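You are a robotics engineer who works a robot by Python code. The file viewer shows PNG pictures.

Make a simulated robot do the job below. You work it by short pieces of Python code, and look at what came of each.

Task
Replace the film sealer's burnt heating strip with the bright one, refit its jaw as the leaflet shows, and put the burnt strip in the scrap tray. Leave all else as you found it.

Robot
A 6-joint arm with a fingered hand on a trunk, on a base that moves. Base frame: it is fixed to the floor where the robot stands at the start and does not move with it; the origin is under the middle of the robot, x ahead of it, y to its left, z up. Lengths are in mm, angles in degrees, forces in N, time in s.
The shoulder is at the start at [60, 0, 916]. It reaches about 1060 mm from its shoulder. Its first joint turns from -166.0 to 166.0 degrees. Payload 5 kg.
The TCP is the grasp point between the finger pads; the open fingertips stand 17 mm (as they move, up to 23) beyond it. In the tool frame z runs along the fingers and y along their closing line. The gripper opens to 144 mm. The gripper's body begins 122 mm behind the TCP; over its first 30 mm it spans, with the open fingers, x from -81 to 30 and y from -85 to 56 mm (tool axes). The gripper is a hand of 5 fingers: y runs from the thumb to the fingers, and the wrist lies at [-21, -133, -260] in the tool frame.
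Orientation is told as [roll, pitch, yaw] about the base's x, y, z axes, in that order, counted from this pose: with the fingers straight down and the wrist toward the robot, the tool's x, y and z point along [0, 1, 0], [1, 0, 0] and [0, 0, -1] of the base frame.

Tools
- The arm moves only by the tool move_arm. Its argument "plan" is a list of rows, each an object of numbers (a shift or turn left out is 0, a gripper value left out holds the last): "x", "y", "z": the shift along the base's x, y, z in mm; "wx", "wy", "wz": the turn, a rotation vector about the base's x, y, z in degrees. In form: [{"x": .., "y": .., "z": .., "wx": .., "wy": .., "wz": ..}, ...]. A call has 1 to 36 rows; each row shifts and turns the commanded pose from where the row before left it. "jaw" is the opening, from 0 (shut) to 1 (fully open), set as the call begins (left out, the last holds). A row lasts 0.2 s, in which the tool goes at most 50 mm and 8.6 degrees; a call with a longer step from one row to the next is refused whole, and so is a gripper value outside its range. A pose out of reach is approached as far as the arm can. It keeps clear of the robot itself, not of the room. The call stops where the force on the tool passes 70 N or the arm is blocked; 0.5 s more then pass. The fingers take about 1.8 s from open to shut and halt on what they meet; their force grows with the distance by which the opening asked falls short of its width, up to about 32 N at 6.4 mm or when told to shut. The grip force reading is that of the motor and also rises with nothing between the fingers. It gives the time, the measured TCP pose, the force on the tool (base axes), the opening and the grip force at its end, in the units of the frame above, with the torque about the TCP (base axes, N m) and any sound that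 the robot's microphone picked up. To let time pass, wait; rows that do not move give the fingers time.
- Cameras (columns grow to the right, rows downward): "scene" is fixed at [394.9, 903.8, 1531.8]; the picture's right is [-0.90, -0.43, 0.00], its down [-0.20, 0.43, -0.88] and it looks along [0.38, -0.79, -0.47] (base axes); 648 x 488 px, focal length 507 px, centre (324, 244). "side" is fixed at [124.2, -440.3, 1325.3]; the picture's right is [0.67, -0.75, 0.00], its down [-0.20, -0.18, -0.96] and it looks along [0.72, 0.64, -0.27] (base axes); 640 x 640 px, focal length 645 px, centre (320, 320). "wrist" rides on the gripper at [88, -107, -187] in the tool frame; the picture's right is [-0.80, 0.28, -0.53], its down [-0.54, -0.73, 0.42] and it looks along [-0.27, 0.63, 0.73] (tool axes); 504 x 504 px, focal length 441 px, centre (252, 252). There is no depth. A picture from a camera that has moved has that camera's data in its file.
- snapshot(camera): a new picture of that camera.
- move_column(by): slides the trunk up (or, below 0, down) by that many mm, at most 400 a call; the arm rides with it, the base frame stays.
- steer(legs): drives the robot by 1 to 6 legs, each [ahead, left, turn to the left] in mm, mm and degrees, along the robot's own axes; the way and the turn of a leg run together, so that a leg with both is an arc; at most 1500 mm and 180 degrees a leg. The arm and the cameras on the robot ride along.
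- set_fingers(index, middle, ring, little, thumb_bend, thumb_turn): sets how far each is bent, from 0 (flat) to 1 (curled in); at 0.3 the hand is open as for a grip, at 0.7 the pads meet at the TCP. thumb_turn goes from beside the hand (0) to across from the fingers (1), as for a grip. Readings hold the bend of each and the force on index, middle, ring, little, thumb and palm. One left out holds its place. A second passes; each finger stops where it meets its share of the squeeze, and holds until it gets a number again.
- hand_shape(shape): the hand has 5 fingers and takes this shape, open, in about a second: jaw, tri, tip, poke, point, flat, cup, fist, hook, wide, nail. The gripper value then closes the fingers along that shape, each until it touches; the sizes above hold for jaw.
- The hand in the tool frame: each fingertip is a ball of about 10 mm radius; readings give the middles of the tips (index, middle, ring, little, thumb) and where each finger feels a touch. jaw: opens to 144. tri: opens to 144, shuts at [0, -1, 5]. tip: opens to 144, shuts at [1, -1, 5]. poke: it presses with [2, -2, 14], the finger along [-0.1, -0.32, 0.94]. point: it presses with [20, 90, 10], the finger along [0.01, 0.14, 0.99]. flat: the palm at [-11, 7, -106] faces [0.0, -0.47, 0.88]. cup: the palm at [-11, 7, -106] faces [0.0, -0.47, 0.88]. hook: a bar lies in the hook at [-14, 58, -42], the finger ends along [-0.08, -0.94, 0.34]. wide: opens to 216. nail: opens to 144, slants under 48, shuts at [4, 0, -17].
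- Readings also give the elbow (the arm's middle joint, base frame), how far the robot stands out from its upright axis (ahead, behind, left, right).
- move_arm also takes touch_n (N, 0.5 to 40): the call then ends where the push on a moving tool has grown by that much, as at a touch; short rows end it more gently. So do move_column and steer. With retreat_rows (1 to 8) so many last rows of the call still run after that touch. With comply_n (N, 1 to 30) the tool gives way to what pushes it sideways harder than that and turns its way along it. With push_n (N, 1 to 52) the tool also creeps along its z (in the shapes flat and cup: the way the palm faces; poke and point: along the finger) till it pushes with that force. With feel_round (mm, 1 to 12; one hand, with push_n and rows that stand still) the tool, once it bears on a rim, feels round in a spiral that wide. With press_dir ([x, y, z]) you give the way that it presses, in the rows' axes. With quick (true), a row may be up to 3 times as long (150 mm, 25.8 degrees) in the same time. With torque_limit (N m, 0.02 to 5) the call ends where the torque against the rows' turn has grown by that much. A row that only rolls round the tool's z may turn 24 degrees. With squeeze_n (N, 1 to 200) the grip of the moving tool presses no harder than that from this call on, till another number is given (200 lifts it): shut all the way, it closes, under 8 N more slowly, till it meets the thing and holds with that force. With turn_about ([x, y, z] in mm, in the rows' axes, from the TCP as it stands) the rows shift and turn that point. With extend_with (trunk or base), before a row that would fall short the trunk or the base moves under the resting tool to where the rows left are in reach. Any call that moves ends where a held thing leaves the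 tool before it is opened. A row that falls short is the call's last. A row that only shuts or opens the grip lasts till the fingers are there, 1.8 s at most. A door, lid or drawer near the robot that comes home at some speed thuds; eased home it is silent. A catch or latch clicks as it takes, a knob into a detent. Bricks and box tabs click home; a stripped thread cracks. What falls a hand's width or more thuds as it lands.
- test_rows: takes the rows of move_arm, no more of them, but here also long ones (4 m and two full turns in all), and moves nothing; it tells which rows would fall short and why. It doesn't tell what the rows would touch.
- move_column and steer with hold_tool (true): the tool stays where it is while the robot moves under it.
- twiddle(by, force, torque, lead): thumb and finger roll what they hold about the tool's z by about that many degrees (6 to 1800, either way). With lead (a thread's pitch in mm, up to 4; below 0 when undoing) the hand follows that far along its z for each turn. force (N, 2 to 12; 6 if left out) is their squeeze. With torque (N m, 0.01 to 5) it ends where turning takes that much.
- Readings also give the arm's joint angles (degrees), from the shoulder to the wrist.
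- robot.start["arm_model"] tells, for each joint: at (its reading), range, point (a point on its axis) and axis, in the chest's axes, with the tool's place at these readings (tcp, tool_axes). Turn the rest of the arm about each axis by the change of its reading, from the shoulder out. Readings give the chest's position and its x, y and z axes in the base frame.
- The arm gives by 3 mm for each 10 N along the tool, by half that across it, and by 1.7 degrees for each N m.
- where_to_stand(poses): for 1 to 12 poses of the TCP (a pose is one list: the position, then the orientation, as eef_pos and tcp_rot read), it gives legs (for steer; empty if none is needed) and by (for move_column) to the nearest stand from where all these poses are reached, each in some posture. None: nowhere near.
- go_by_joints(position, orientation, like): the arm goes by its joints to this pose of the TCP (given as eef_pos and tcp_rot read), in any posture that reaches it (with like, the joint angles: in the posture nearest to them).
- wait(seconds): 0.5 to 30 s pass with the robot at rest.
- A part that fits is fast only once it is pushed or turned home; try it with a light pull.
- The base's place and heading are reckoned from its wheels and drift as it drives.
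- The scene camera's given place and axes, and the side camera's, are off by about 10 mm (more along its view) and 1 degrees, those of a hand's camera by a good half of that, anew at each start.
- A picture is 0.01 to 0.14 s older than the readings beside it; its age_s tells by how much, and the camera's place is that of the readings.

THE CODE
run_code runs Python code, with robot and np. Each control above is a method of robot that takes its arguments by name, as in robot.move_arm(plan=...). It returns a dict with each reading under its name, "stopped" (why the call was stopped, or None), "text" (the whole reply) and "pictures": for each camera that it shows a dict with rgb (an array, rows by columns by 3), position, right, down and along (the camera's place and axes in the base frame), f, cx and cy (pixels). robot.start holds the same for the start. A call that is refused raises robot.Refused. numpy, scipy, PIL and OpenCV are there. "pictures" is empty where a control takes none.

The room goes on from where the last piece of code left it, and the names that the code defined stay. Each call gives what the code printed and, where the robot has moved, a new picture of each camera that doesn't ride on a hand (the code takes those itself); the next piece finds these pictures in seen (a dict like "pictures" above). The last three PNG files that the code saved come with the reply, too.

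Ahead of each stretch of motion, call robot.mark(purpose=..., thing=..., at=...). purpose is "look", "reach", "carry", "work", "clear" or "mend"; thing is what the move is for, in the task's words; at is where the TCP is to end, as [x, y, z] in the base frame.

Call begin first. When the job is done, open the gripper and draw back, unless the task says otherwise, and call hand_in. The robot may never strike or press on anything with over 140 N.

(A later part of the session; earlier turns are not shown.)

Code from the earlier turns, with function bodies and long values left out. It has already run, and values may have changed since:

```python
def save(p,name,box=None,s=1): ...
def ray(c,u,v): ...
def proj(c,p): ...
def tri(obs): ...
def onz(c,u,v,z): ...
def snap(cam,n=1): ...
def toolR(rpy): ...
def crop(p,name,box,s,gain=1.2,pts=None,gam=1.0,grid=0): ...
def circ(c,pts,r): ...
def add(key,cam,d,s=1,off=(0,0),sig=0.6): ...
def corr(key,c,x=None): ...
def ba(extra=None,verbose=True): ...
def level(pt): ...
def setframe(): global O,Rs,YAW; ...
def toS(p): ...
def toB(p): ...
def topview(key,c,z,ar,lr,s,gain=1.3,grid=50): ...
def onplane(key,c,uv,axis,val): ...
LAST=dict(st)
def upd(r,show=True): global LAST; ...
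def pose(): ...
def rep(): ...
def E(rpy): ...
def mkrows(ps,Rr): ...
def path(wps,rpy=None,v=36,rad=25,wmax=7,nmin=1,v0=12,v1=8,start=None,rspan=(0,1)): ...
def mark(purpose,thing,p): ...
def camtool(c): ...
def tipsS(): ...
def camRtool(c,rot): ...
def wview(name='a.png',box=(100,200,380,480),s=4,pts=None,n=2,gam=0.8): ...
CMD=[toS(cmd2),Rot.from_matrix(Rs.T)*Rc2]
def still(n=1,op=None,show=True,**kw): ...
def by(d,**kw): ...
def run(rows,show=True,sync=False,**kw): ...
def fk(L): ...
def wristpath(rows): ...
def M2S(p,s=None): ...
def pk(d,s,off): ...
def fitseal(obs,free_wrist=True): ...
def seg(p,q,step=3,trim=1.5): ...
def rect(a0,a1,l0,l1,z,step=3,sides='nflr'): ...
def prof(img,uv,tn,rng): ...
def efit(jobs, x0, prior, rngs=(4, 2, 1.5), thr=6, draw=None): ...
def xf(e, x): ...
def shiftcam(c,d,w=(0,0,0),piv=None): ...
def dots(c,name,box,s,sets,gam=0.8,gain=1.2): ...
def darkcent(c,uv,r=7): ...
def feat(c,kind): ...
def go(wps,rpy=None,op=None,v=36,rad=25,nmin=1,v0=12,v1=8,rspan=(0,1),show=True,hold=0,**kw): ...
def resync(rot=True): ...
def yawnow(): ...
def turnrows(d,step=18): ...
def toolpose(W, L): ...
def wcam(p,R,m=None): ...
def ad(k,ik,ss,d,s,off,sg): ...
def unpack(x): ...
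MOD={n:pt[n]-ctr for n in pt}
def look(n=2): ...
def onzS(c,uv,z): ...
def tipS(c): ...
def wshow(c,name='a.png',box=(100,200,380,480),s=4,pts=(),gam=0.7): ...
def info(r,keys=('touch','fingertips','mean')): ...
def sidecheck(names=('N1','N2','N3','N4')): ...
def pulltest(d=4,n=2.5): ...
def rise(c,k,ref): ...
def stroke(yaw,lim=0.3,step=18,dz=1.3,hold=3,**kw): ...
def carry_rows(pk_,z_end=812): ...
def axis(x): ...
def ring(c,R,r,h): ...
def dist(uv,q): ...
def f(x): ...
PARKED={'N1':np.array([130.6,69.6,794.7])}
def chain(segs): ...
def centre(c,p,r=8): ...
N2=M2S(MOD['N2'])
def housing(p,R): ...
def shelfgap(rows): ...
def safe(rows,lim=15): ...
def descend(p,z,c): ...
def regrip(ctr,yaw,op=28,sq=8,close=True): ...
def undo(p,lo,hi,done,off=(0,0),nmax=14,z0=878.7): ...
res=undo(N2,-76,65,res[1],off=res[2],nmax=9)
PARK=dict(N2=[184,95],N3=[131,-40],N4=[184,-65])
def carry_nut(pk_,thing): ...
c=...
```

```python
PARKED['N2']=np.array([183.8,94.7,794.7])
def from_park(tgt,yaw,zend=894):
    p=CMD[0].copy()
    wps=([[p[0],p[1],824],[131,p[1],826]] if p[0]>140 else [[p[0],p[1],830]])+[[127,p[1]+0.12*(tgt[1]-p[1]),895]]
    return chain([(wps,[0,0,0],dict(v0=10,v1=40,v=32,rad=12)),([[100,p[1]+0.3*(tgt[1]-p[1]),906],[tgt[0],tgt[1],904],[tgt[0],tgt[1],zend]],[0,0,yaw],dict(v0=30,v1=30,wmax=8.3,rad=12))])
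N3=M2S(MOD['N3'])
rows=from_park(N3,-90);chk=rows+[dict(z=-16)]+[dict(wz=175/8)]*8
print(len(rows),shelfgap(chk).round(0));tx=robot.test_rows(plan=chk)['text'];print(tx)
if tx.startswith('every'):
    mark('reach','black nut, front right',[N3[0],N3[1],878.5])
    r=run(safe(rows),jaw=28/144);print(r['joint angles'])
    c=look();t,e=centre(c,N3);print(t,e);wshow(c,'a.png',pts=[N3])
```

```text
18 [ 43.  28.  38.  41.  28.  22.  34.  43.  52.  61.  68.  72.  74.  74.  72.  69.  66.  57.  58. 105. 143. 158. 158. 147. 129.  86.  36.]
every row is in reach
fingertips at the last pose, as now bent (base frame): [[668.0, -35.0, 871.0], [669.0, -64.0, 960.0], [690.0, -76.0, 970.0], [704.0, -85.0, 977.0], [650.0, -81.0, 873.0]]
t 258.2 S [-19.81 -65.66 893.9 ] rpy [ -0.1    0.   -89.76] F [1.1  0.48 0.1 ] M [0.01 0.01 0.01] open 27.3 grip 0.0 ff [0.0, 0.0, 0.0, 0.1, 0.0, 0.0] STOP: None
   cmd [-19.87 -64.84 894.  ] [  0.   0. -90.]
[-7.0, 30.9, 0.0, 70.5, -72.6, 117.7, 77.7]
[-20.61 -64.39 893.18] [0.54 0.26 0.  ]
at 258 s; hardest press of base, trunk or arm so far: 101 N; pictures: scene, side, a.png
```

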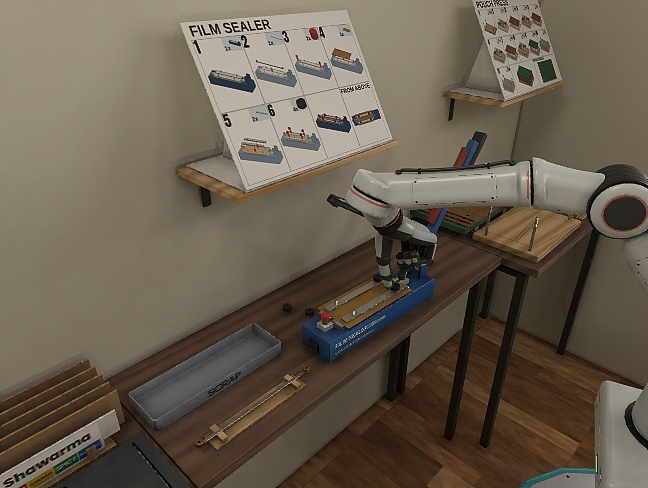

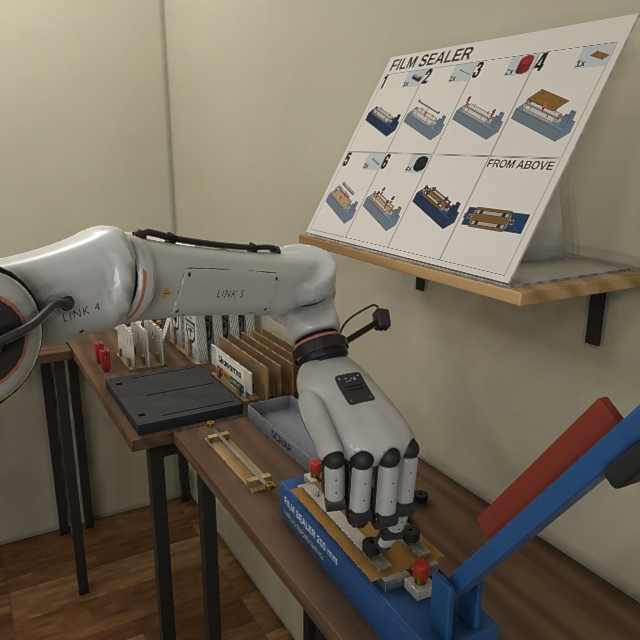

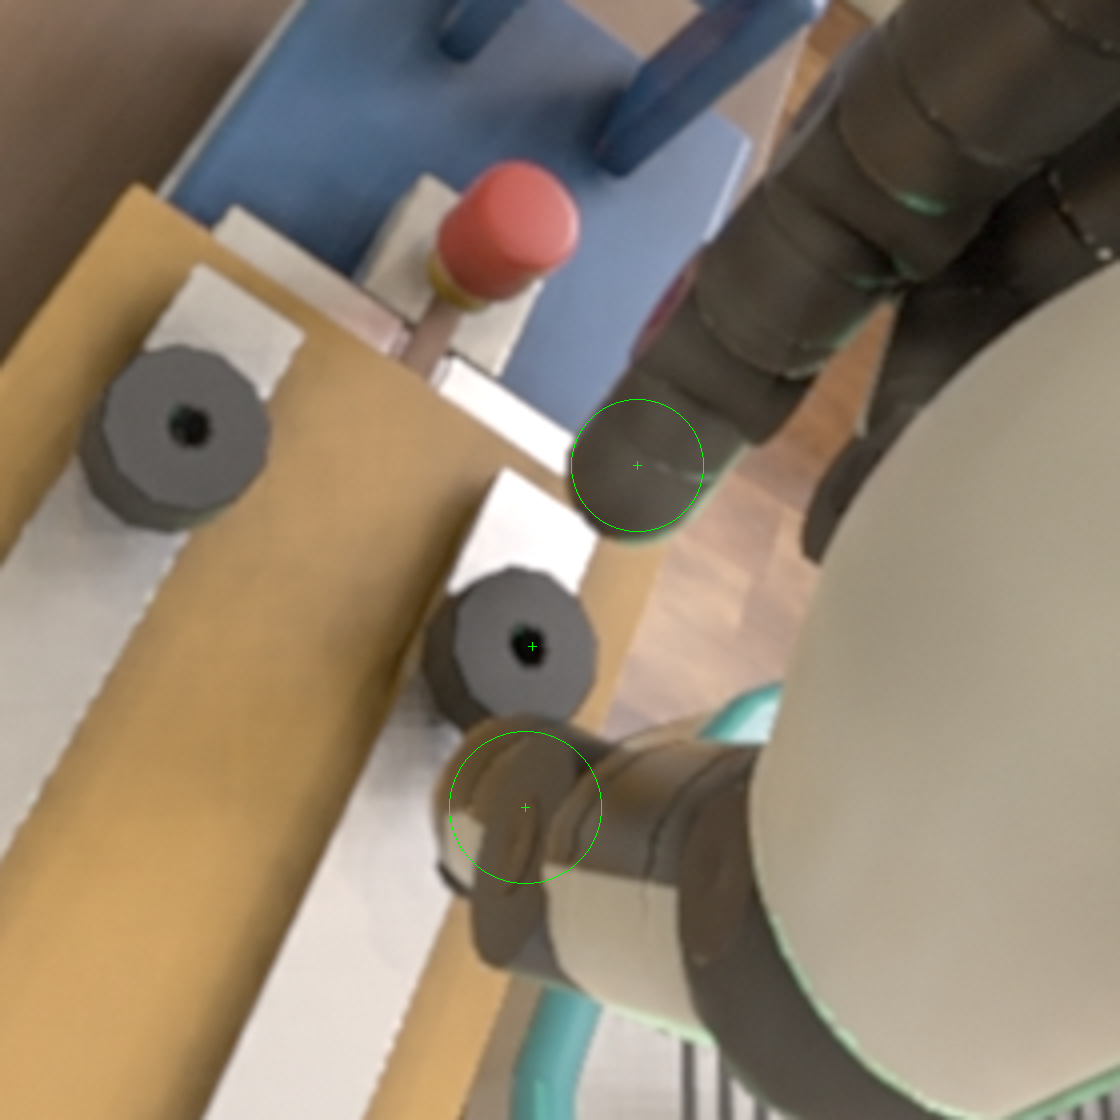

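```python
def descend(p,z,c):
    t,e=centre(c,p);CMD[0]=0.35*CMD[0]+0.65*t
    r=go([[p[0],p[1],z+8],[p[0],p[1],z]],rad=3,v=6,v0=6,v1=2,touch_n=3)
    return r
descend(N3,878.5,c)
c=look();t,e=centre(c,N3);print(t-N3,darkcent(c,proj(c,toB(N3)),8))
mark('work','black nut, front right',[N3[0],N3[1],878.5])
r=still(1,op=0,squeeze_n=9,show=False);info(r)
r,F=stroke(83,dz=0.4,step=17,hold=0,lim=0.3)
c=look();wshow(c,'b.png',pts=[N3]);sidecheck(('N4',));
```

```text
t 259.3 S [-20.03 -65.31 879.  ] rpy [ -0.4    0.   -89.66] F [ 0.15  0.79 -0.2 ] M [-0.02 -0.02  0.  ] open 27.3 grip 0.1 ff [0.1, 0.1, 0.1, 0.0, 0.0, 0.0] STOP: None
   cmd [-19.87 -64.84 878.5 ] [  0.   0. -90.]
[0.01 1.07 5.55] [247.   354.47]
    ['mean force: [-0.82, -0.71, 0.16]', 'fingertips: [[0.9, 19.5, 6.4], [-12.1, -5.0, -75.6], [-35.1, -9.6, -85.7], [-50.6, -8.8, -95.3], [0.3, -20.0, 3.7]]', 'touch: [[-0.5, 10.8, 6.1], -, -, -, [-0.4, -11.2, 5.0]]']
  stroke: t 263.9 p [-20.31 -65.73 878.6 ] yaw 83.2 F [-1.83  0.11  0.4 ] Mz -0.02 open 19.8 [6.9, 7.0] None
   side [('N4', array([0.01, 0.34]))]
at 264 s; hardest press of base, trunk or arm so far: 101 N; pictures: scene, side, b.png
```

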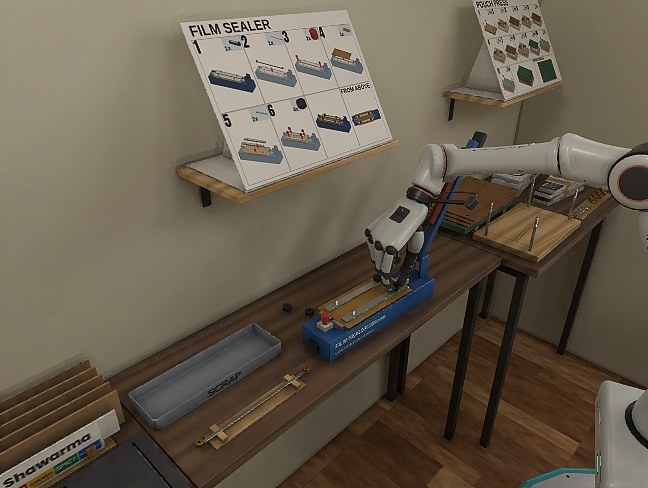

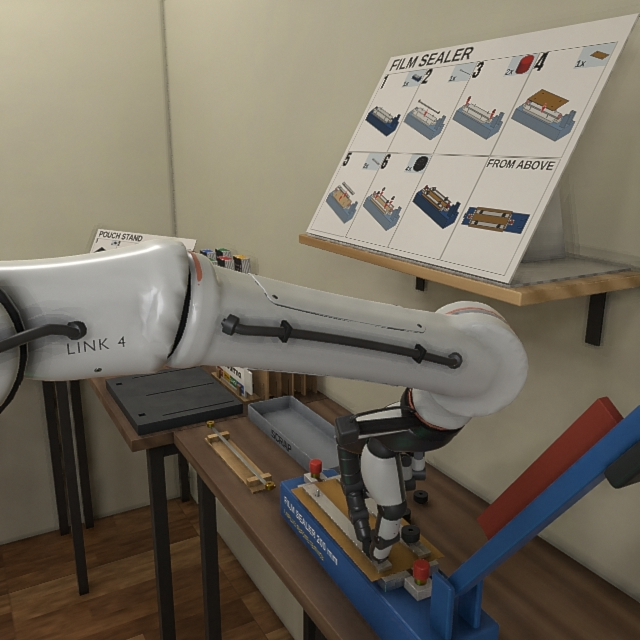

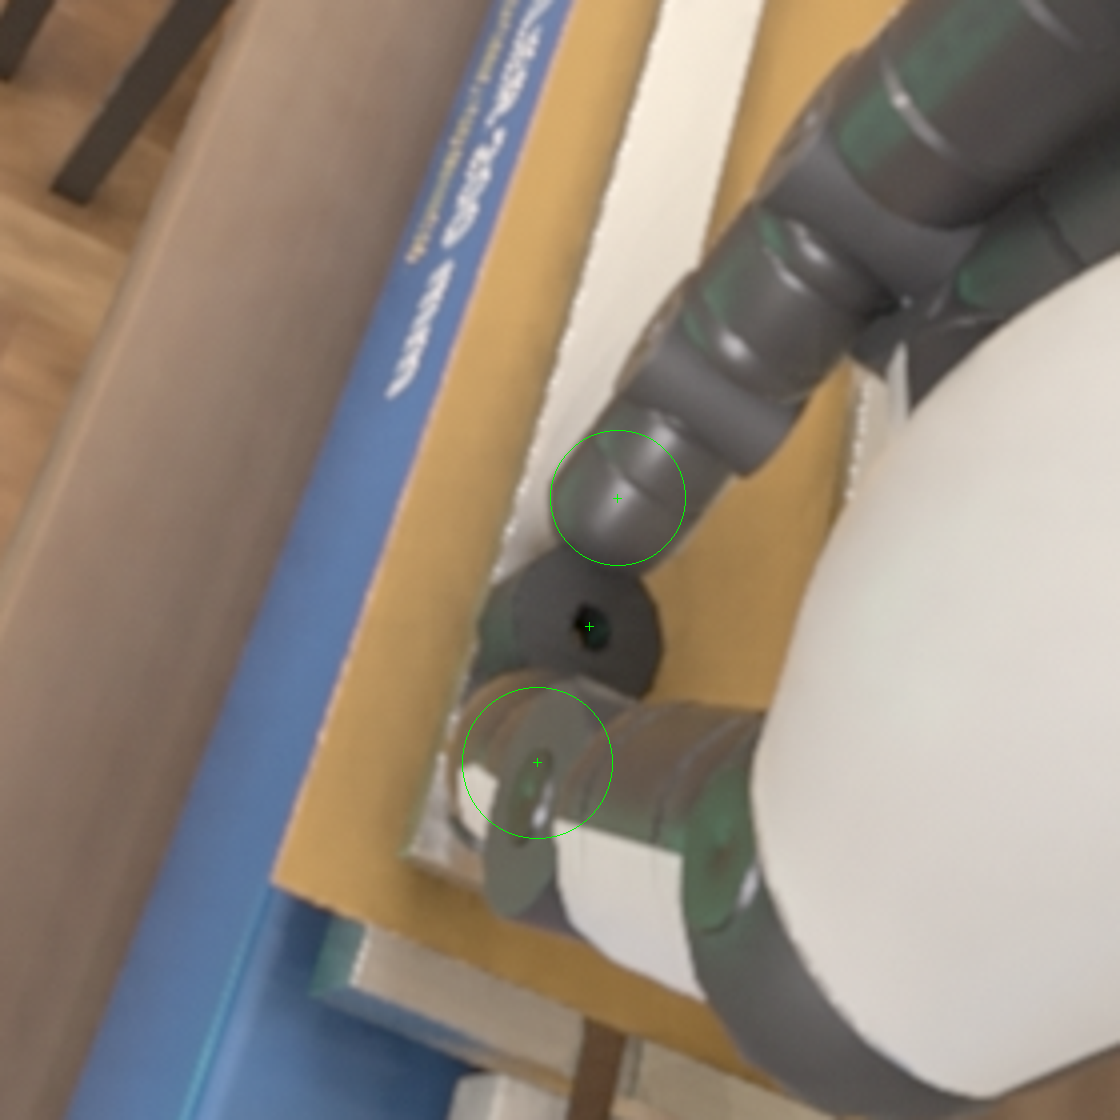

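```python
res=undo(N3,-90,85,173,off=(0,-0.4),nmax=10,z0=878.4);print(res)
c=look();wshow(c,'b.png',pts=[N3]);sidecheck(('N4',));print(c['tcp'],darkcent(c,(247,355),8))
```

```text
centre err [-0.09 -0.08] z 878.4 tilt [-0.2 -0.2] done 173
  stroke: t 272.4 p [-19.81 -65.98 878.6 ] yaw 85.4 F [-0.67  1.04  1.3 ] Mz 0.0 open 16.2 [7.5, 6.8] None
centre err [-0.11  0.16] z 878.2 tilt [-0.2 -0.4] done 348
  stroke: t 281.3 p [-19.27 -65.37 879.  ] yaw 85.5 F [-1.08  1.   -1.6 ] Mz 0.01 open 17.8 [7.2, 6.6] None
centre err [ 0.19 -0.08] z 877.1 tilt [-0.4 -0.2] done 523
  stroke: t 290.4 p [-19.17 -66.29 879.1 ] yaw 85.4 F [-1.52  0.43  0.4 ] Mz -0.04 open 15.8 [7.9, 8.0] None
centre err [0.42 1.26] z 878.7 tilt [-0.1 -0.3] done 698
  stroke: t 299.6 p [-19.58 -66.32 878.1 ] yaw 85.6 F [-1.05  0.59 -0.5 ] Mz -0.03 open 19.9 [6.5, 6.7] None
centre err [0.23 0.8 ] z 879.1 tilt [-0.2 -0.1] done 873
  stroke: t 308.3 p [-20.47 -66.2  877.9 ] yaw 85.8 F [-0.06  0.19  1.6 ] Mz -0.03 open 19.1 [7.2, 5.8] None
centre err [ 0.49 -0.03] z 878.6 tilt [-0.1 -0.2] done 1048
  stroke: t 317.2 p [-19.46 -66.07 879.  ] yaw 85.6 F [-0.71  1.45 -0.3 ] Mz -0.04 open 15.3 [8.4, 6.4] None
centre err [-0.14  0.  ] z 879.0 tilt [-0.4 -0.1] done 1223
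  stroke: t 326.1 p [-20.02 -67.53 878.3 ] yaw 85.9 F [ 1.47  1.88 -0.6 ] Mz 0.03 open 18.5 [7.2, 5.5] None
centre err [-0.93 -1.53] z 878.3 tilt [ 0.  -0.5] done 1398
  stroke: t 335.4 p [-18.88 -67.77 881.7 ] yaw 85.5 F [-0.06  1.17  0.56] Mz -0.01 open 16.2 [8.4, 6.7] None
('free', 1573, array([-0.02, -0.61]))
   side [('N4', array([-0.02,  0.35]))]
[-18.76 -66.97 881.41] [247.39 354.85]
at 335 s; hardest press of base, trunk or arm so far: 101 N; pictures: scene, side, b.png
```

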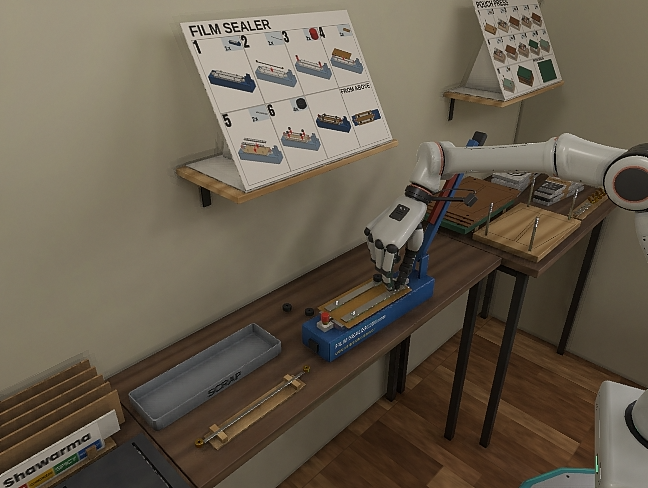

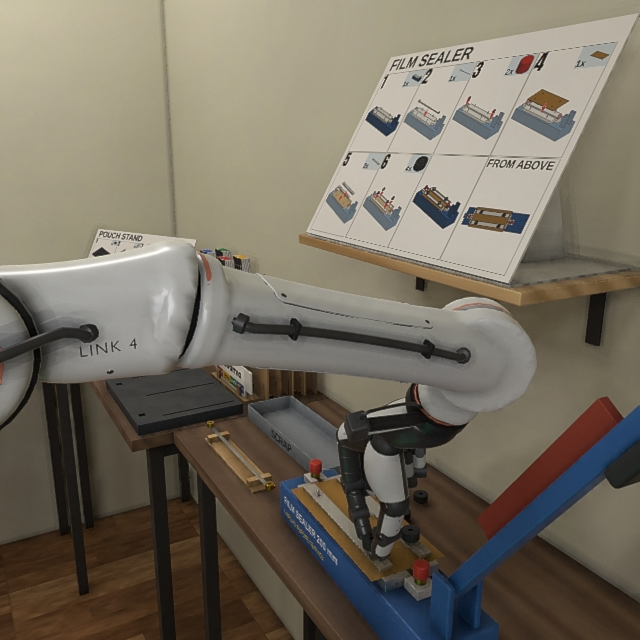

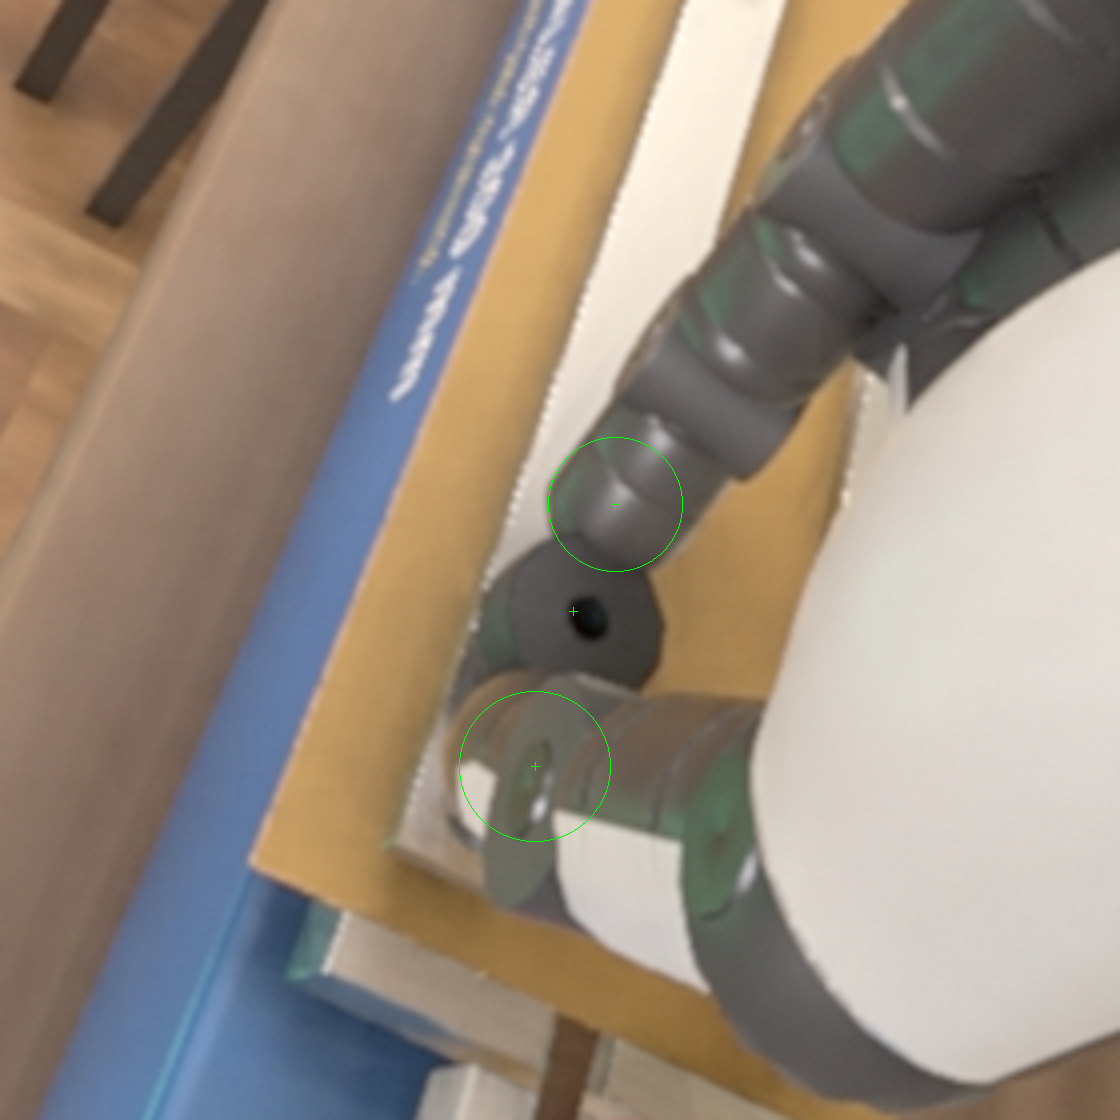

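```python
c=carry_nut(PARK['N3'],'black nut, front right');wshow(c,'a.png',box=(180,290,320,430),s=5)
if LAST['stopped']:
    mark('clear','black nut, front right',CMD[0])
    r=still(1,op=27);c=look();wshow(c,'b.png',box=(180,290,320,430),s=5);u=darkcent(c,(247,356),8);PARKED['N3']=onzS(c,u,794.7);print(u,PARKED['N3'])
```

```text
18 28.727815808681285
t 342.1 S [131.86 -42.56 797.5 ] rpy [-0.2  -0.1   0.54] F [ 0.44 -0.06  0.3 ] M [ 0.03 -0.02 -0.03] open 15.6 grip 8.0 ff [8.5, 0.0, 0.0, 0.0, 7.9, 0.0] STOP: stopped in row 6: the force on the tool changed by as much as was asked; the commanded pose now lies on the row's line, as far along as the tool got
   cmd [131.86 -42.56 797.5 ] [ 0.  0. -0.]
    ['fingertips: [[1.3, 17.2, 5.2], [-11.9, -2.8, -83.6], [-36.2, -6.2, -92.9], [-51.3, -7.7, -99.7], [0.4, -19.9, 4.4]]', 'touch: [[0.6, 10.4, 7.4], -, -, -, [1.2, -12.2, 4.6]]']
[131.59 -41.5  798.18] [247.01 356.24]
t 343.4 S [131.86 -42.56 797.5 ] rpy [-0.2  -0.1   0.54] F [-0.03  0.41  0.8 ] M [ 0.02 -0.    0.  ] open 27.0 grip 0.0 ff [0.4, 0.0, 0.0, 0.0, 0.3, 0.0] STOP: None
   cmd [131.86 -42.56 797.5 ] [ 0.  0. -0.]
[246.64 357.62] [129.93 -40.96 794.7 ]
at 343 s; hardest press of base, trunk or arm so far: 101 N; pictures: scene, side, a.png, b.png
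```

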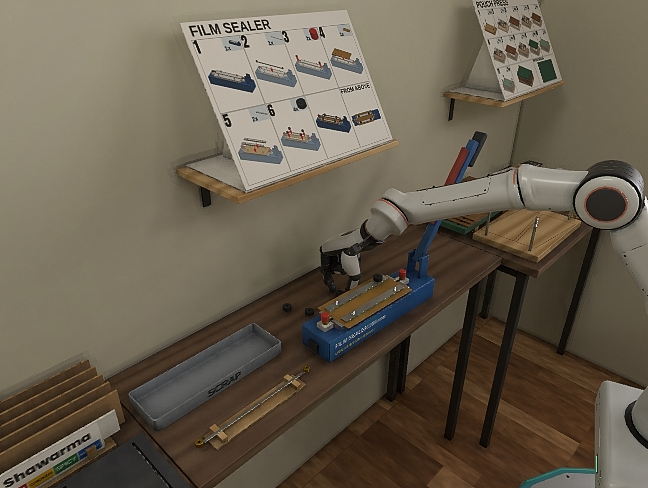

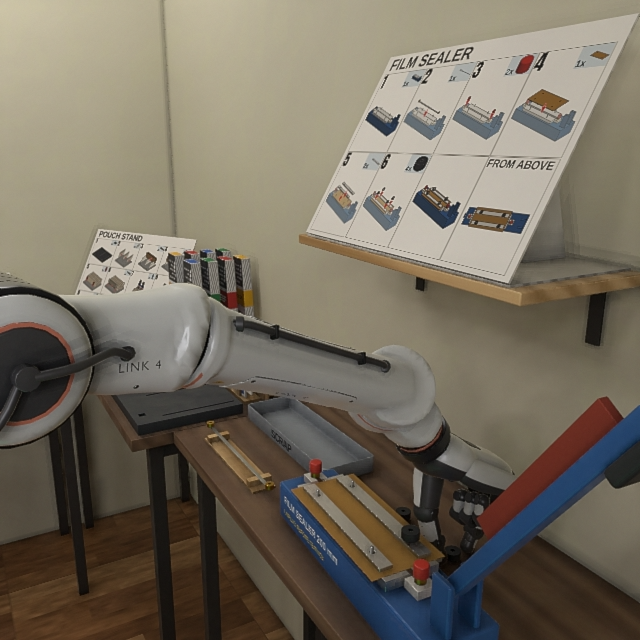

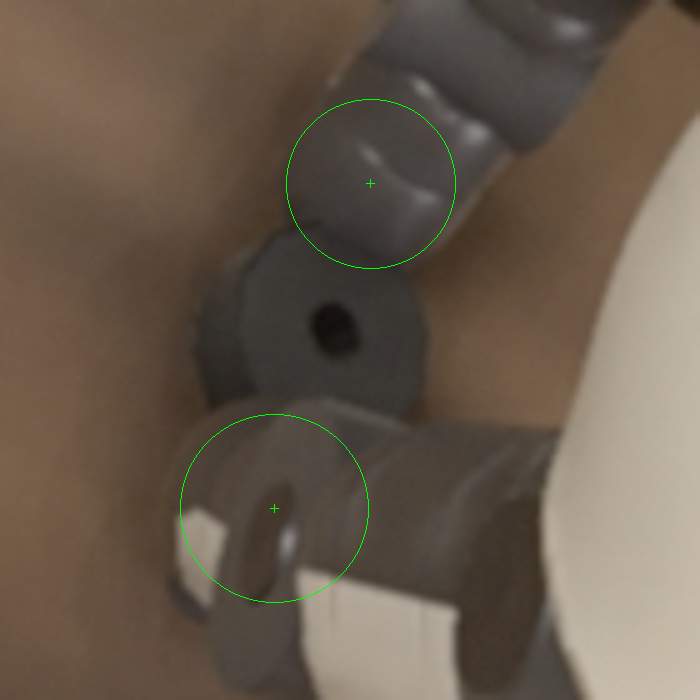

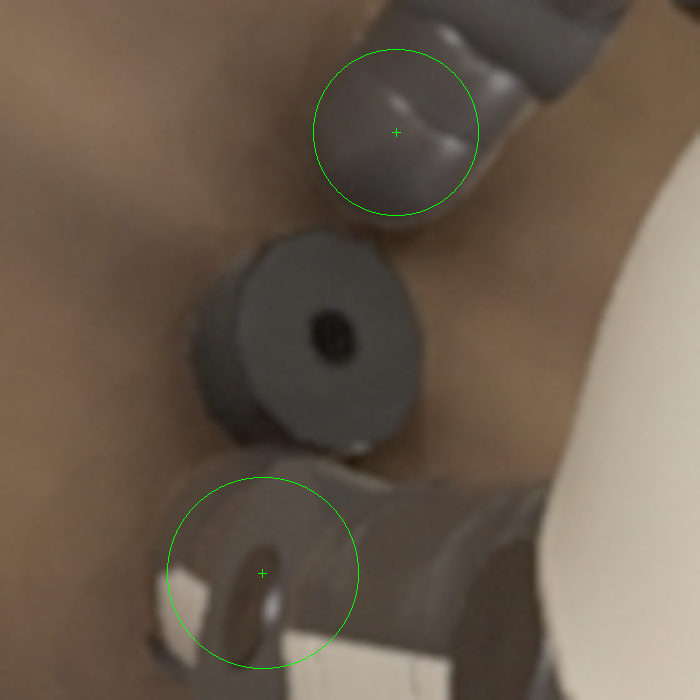

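```python
N4=M2S(MOD['N4']);CMD[0]=np.array([131.5,-41.5,798.0]);CMD[1]=E([-0.15,-0.1,0.5])
rows=from_park(N4,-86);chk=rows+[dict(z=-16)]+[dict(wz=156/8)]*8
print(len(rows),shelfgap(chk).round(0));tx=robot.test_rows(plan=chk)['text'];print(tx)
assert tx.startswith('every') and shelfgap(chk).min()>17
mark('reach','black nut, rear right',[N4[0],N4[1],878.5])
r=run(safe(rows),jaw=28/144);print(r['joint angles'])
c=look();t,e=centre(c,N4);print(t,e);assert np.abs(e).max()<2.5
descend(N4,878.5,c)
c=look();t,e=centre(c,N4);print(t-N4);wshow(c,'a.png',pts=[N4],box=(180,290,320,430),s=5)
assert not LAST['stopped']
mark('work','black nut, rear right',[N4[0],N4[1],878.5])
r=still(1,op=0,squeeze_n=9,show=False);info(r)
r,F=stroke(70,dz=0.4,step=17,hold=0,lim=0.3)
c=look();wshow(c,'b.png',pts=[N4],box=(180,290,320,430),s=5)
```

```text
16 [ 69.  56.  41.  30.  27.  33.  39.  44.  48.  51.  50.  47.  42.  35.  27.  13.  16.  56.  89. 111. 114. 108.  92.  60.  18.]
every row is in reach
fingertips at the last pose, as now bent (base frame): [[725.0, -55.0, 872.0], [717.0, -85.0, 962.0], [734.0, -102.0, 971.0], [746.0, -114.0, 978.0], [694.0, -95.0, 873.0]]
Traceback (most recent call last):
  File "code59", line 5, in <module>
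    assert tx.startswith('every') and shelfgap(chk).min()>17
           ^^^^^^^^^^^^^^^^^^^^^^^^^^^^^^^^^^^^^^^^^^^^^^^^^
AssertionError
at 343 s; hardest press of base, trunk or arm so far: 101 N; pictures: scene, side
```

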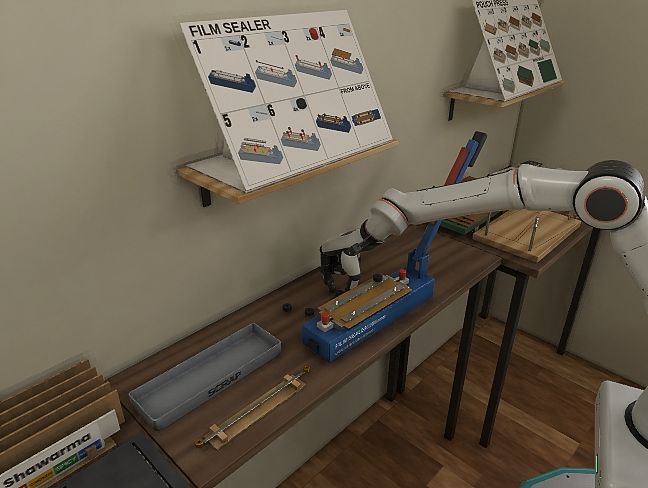

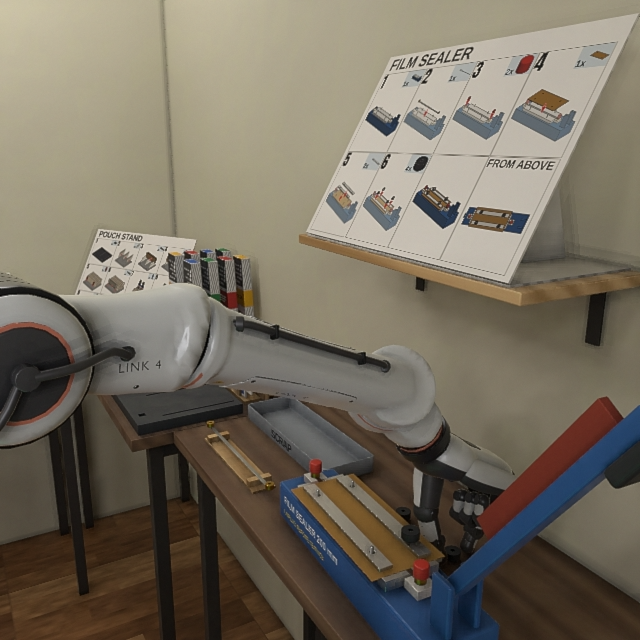

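```python
rows=from_park(N4,-78);chk=rows+[dict(z=-16)]+[dict(wz=143/8)]*8
print(len(rows),shelfgap(chk).round(0))
assert shelfgap(chk).min()>22
mark('reach','black nut, rear right',[N4[0],N4[1],878.5])
r=run(safe(rows),jaw=28/144);print(r['joint angles'])
c=look();t,e=centre(c,N4);print(t,e);assert np.abs(e).max()<2.5
descend(N4,878.5,c)
c=look();t,e=centre(c,N4);print(t-N4);wshow(c,'a.png',pts=[N4],box=(180,290,320,430),s=5)
assert not LAST['stopped']
mark('work','black nut, rear right',[N4[0],N4[1],878.5])
r=still(1,op=0,squeeze_n=9,show=False);info(r)
r,F=stroke(65,dz=0.4,step=17,hold=0,lim=0.3)
c=look();wshow(c,'b.png',pts=[N4],box=(180,290,320,430),s=5)
```

```text
15 [ 69.  56.  41.  30.  27.  33.  40.  46.  52.  56.  56.  54.  49.  43.  31.  33.  68.  95. 113. 114. 108.  94.  67.  29.]
t 346.8 S [ 33.51 -66.49 894.  ] rpy [  0.3    0.2  -77.96] F [0.41 0.35 1.7 ] M [0.01 0.   0.02] open 26.9 grip 0.0 ff [0.1, 0.0, 0.0, 0.0, 0.0, 0.0] STOP: None
   cmd [ 34.06 -67.58 894.  ] [  0.   0. -78.]
[-5.3, 34.5, 0.0, 64.7, -71.1, 108.8, 70.3]
[ 33.84 -65.16 894.95] [-1.2   0.07  0.  ]
t 347.9 S [ 35.93 -67.99 877.2 ] rpy [ -0.1   -0.2  -77.66] F [-0.45  0.69 -0.7 ] M [-0.03  0.01 -0.05] open 26.9 grip 0.1 ff [0.0, 0.0, 0.0, 0.0, 0.0, 0.1] STOP: None
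   cmd [ 34.06 -67.58 878.5 ] [  0.   0. -78.]
[1.   0.24 3.16]
    ['mean force: [-0.3, -0.6, -0.12]', 'fingertips: [[0.9, 17.7, 5.8], [-12.6, -6.1, -70.6], [-34.8, -9.9, -82.1], [-50.9, -11.2, -91.0], [-0.5, -19.7, 4.2]]', 'touch: [[0.6, 11.0, 5.9], -, -, -, [0.6, -10.6, 4.1]]']
  stroke: t 351.7 p [ 33.95 -69.62 878.1 ] yaw 65.5 F [-2.47  0.11  0.  ] Mz -0.01 open 16.4 [7.5, 8.5] None
at 352 s; hardest press of base, trunk or arm so far: 101 N; pictures: scene, side, a.png, b.png
```

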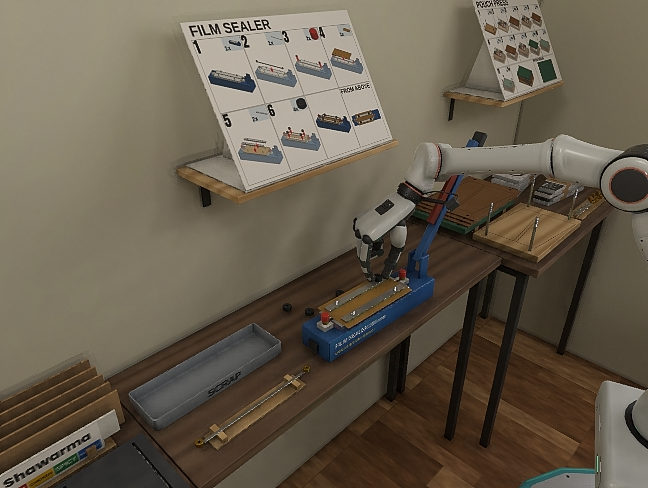

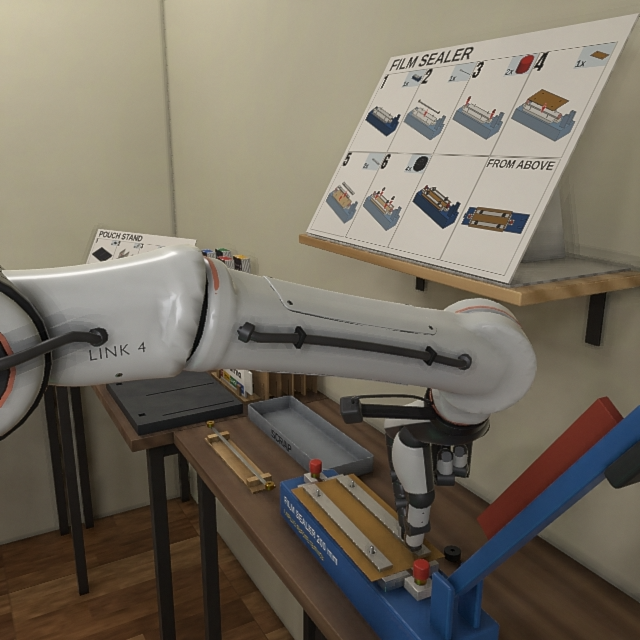

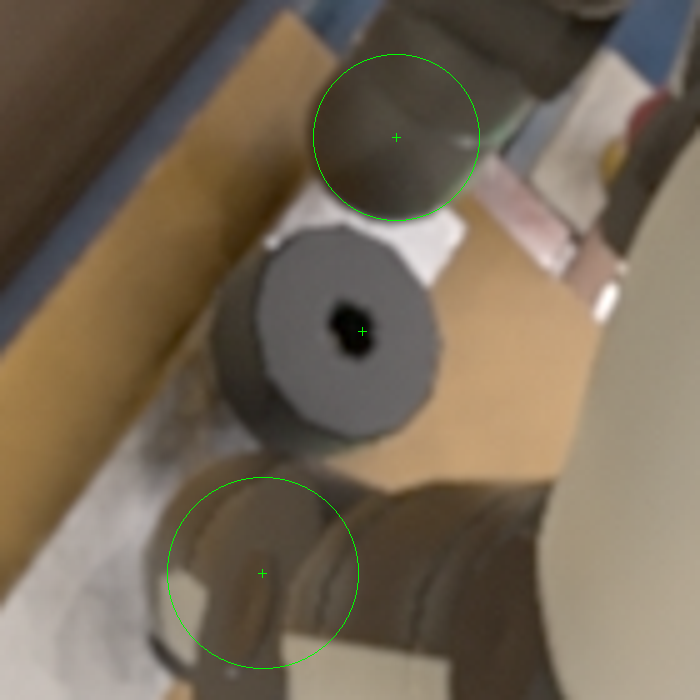

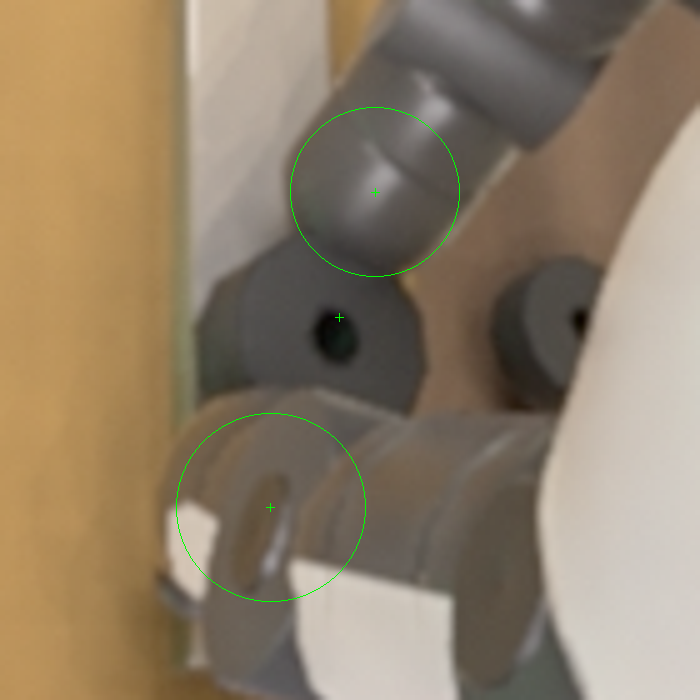

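```python
res=undo(N4,-78,65,143,off=(-0.6,0),nmax=12,z0=879.0);print(res)
c=look();wshow(c,'b.png',pts=[N4],box=(180,290,320,430),s=5);print(c['tcp'],darkcent(c,(247,355),8))
```

```text
centre err [-1.02  0.89] z 878.3 tilt [ 0.2 -0.2] done 143
  stroke: t 359.6 p [ 33.42 -67.15 878.4 ] yaw 65.5 F [ 2.05 -3.53  0.1 ] Mz 0.0 open 16.0 [6.1, 8.0] None
centre err [-0.48  0.3 ] z 879.1 tilt [-0.1 -0.1] done 286
  stroke: t 368.8 p [ 33.11 -67.47 878.5 ] yaw 64.9 F [-1.28 -1.81  1.8 ] Mz -0.06 open 17.9 [5.2, 8.2] None
centre err [-0.2 -0.3] z 878.6 tilt [ 0.  -0.2] done 429
  stroke: t 377.4 p [ 35.05 -69.45 879.  ] yaw 65.2 F [-0.66  0.09  0.3 ] Mz -0.01 open 14.1 [7.4, 7.6] None
centre err [0.61 0.91] z 878.8 tilt [0.  0.1] done 572
  stroke: t 385.0 p [ 34.55 -70.47 878.7 ] yaw 65.3 F [ 1.48  0.61 -0.1 ] Mz 0.01 open 15.9 [7.9, 6.9] None
centre err [-0.6   0.35] z 878.4 tilt [-0.1  0.1] done 715
  stroke: t 393.2 p [ 34.55 -69.52 877.3 ] yaw 65.3 F [ 1.17  0.29 -1.1 ] Mz 0.0 open 16.7 [6.7, 6.5] None
centre err [ 0.6  -0.55] z 878.9 tilt [ 0.  -0.2] done 858
  stroke: t 401.2 p [ 35.94 -69.57 878.6 ] yaw 65.0 F [ 0.08  2.25 -0.6 ] Mz -0.04 open 17.4 [6.6, 5.4] None
centre err [0.56 0.13] z 878.7 tilt [-0.1  0. ] done 1001
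  stroke: t 409.3 p [ 34.35 -68.95 877.8 ] yaw 65.3 F [1.14 0.39 0.9 ] Mz -0.03 open 18.8 [6.2, 5.6] None
centre err [-0.15  0.43] z 878.7 tilt [ 0.1 -0.1] done 1144
  stroke: t 417.2 p [ 35.08 -69.23 878.7 ] yaw 65.3 F [-0.03  0.09  0.1 ] Mz -0.04 open 17.3 [7.2, 6.4] None
centre err [-0.42 -0.31] z 878.2 tilt [-0.1 -0.2] done 1287
  stroke: t 426.4 p [ 32.9  -69.66 879.5 ] yaw 65.2 F [ 1.39  0.58 -0.3 ] Mz -0.03 open 15.9 [7.2, 5.6] None
centre err [-0.34  0.58] z 878.5 tilt [-0.3  0.1] done 1430
  stroke: t 435.7 p [ 33.95 -69.93 882.9 ] yaw 64.9 F [-0.7   0.42 -0.16] Mz -0.02 open 21.5 [5.7, 5.6] None
('free', 1573, array([-0.02, -0.97]))
[ 34.24 -68.76 883.21] [250.13 354.16]
at 436 s; hardest press of base, trunk or arm so far: 101 N; pictures: scene, side, b.png
```

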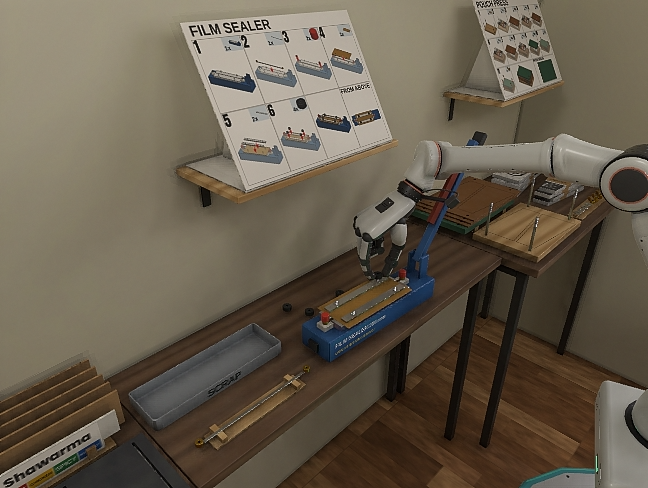

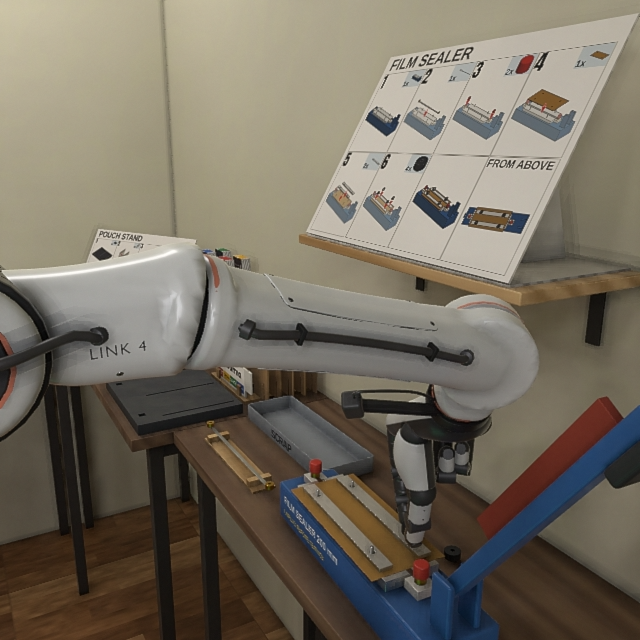

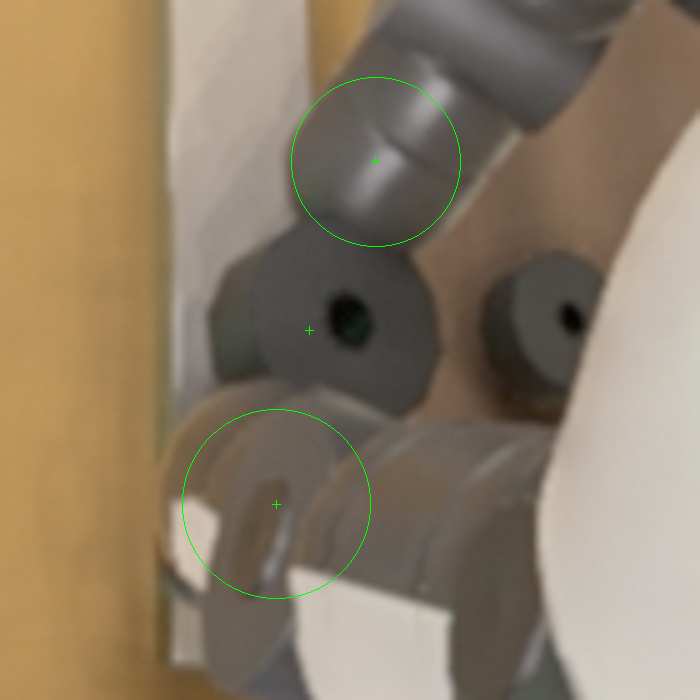

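```python
c=carry_nut(PARK['N4'],'black nut, rear right');wshow(c,'a.png',box=(180,290,320,430),s=5)
if LAST['stopped']:
    mark('clear','black nut, rear right',CMD[0])
    r=still(1,op=27);c=look();wshow(c,'b.png');u=darkcent(c,(247,356),8);PARKED['N4']=onzS(c,u,794.7);print(u,PARKED['N4'])
S=snap('side',3);crop(S,'c.png',(270,450,480,620),6,gam=0.7)
```

```text
17 27.428210332245378
t 442.4 S [185.97 -66.15 798.1 ] rpy [-0.1  -0.1   0.04] F [-0.7   0.18  0.6 ] M [ 0.03 -0.03  0.01] open 20.4 grip 7.6 ff [6.7, 0.1, 0.1, 0.1, 6.0, 0.1] STOP: stopped in row 7: the force on the tool changed by as much as was asked; the commanded pose now lies on the row's line, as far along as the tool got
   cmd [184.  -65.  798.1] [ 0.  0. -0.]
    ['fingertips: [[0.8, 18.3, 5.3], [-11.0, -3.7, -83.5], [-36.1, -6.3, -92.9], [-52.3, -7.9, -100.2], [-0.8, -18.5, 3.7]]', 'touch: [[1.4, 11.0, 5.8], -, -, -, [0.3, -9.6, 4.6]]']
[185.6  -65.24 798.12] [251.11 354.66]
t 443.6 S [185.97 -66.15 798.1 ] rpy [-0.2  -0.1   0.04] F [-0.76  0.06  0.4 ] M [ 0.02 -0.03  0.01] open 26.6 grip 0.1 ff [0.4, 0.0, 0.0, 0.0, 0.1, 0.1] STOP: None
   cmd [184.  -65.  798.1] [ 0.  0. -0.]
[249.17 354.69] [186.02 -65.49 794.7 ]
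at 444 s; hardest press of base, trunk or arm so far: 101 N; pictures: scene, side, a.png, b.png, c.png
```

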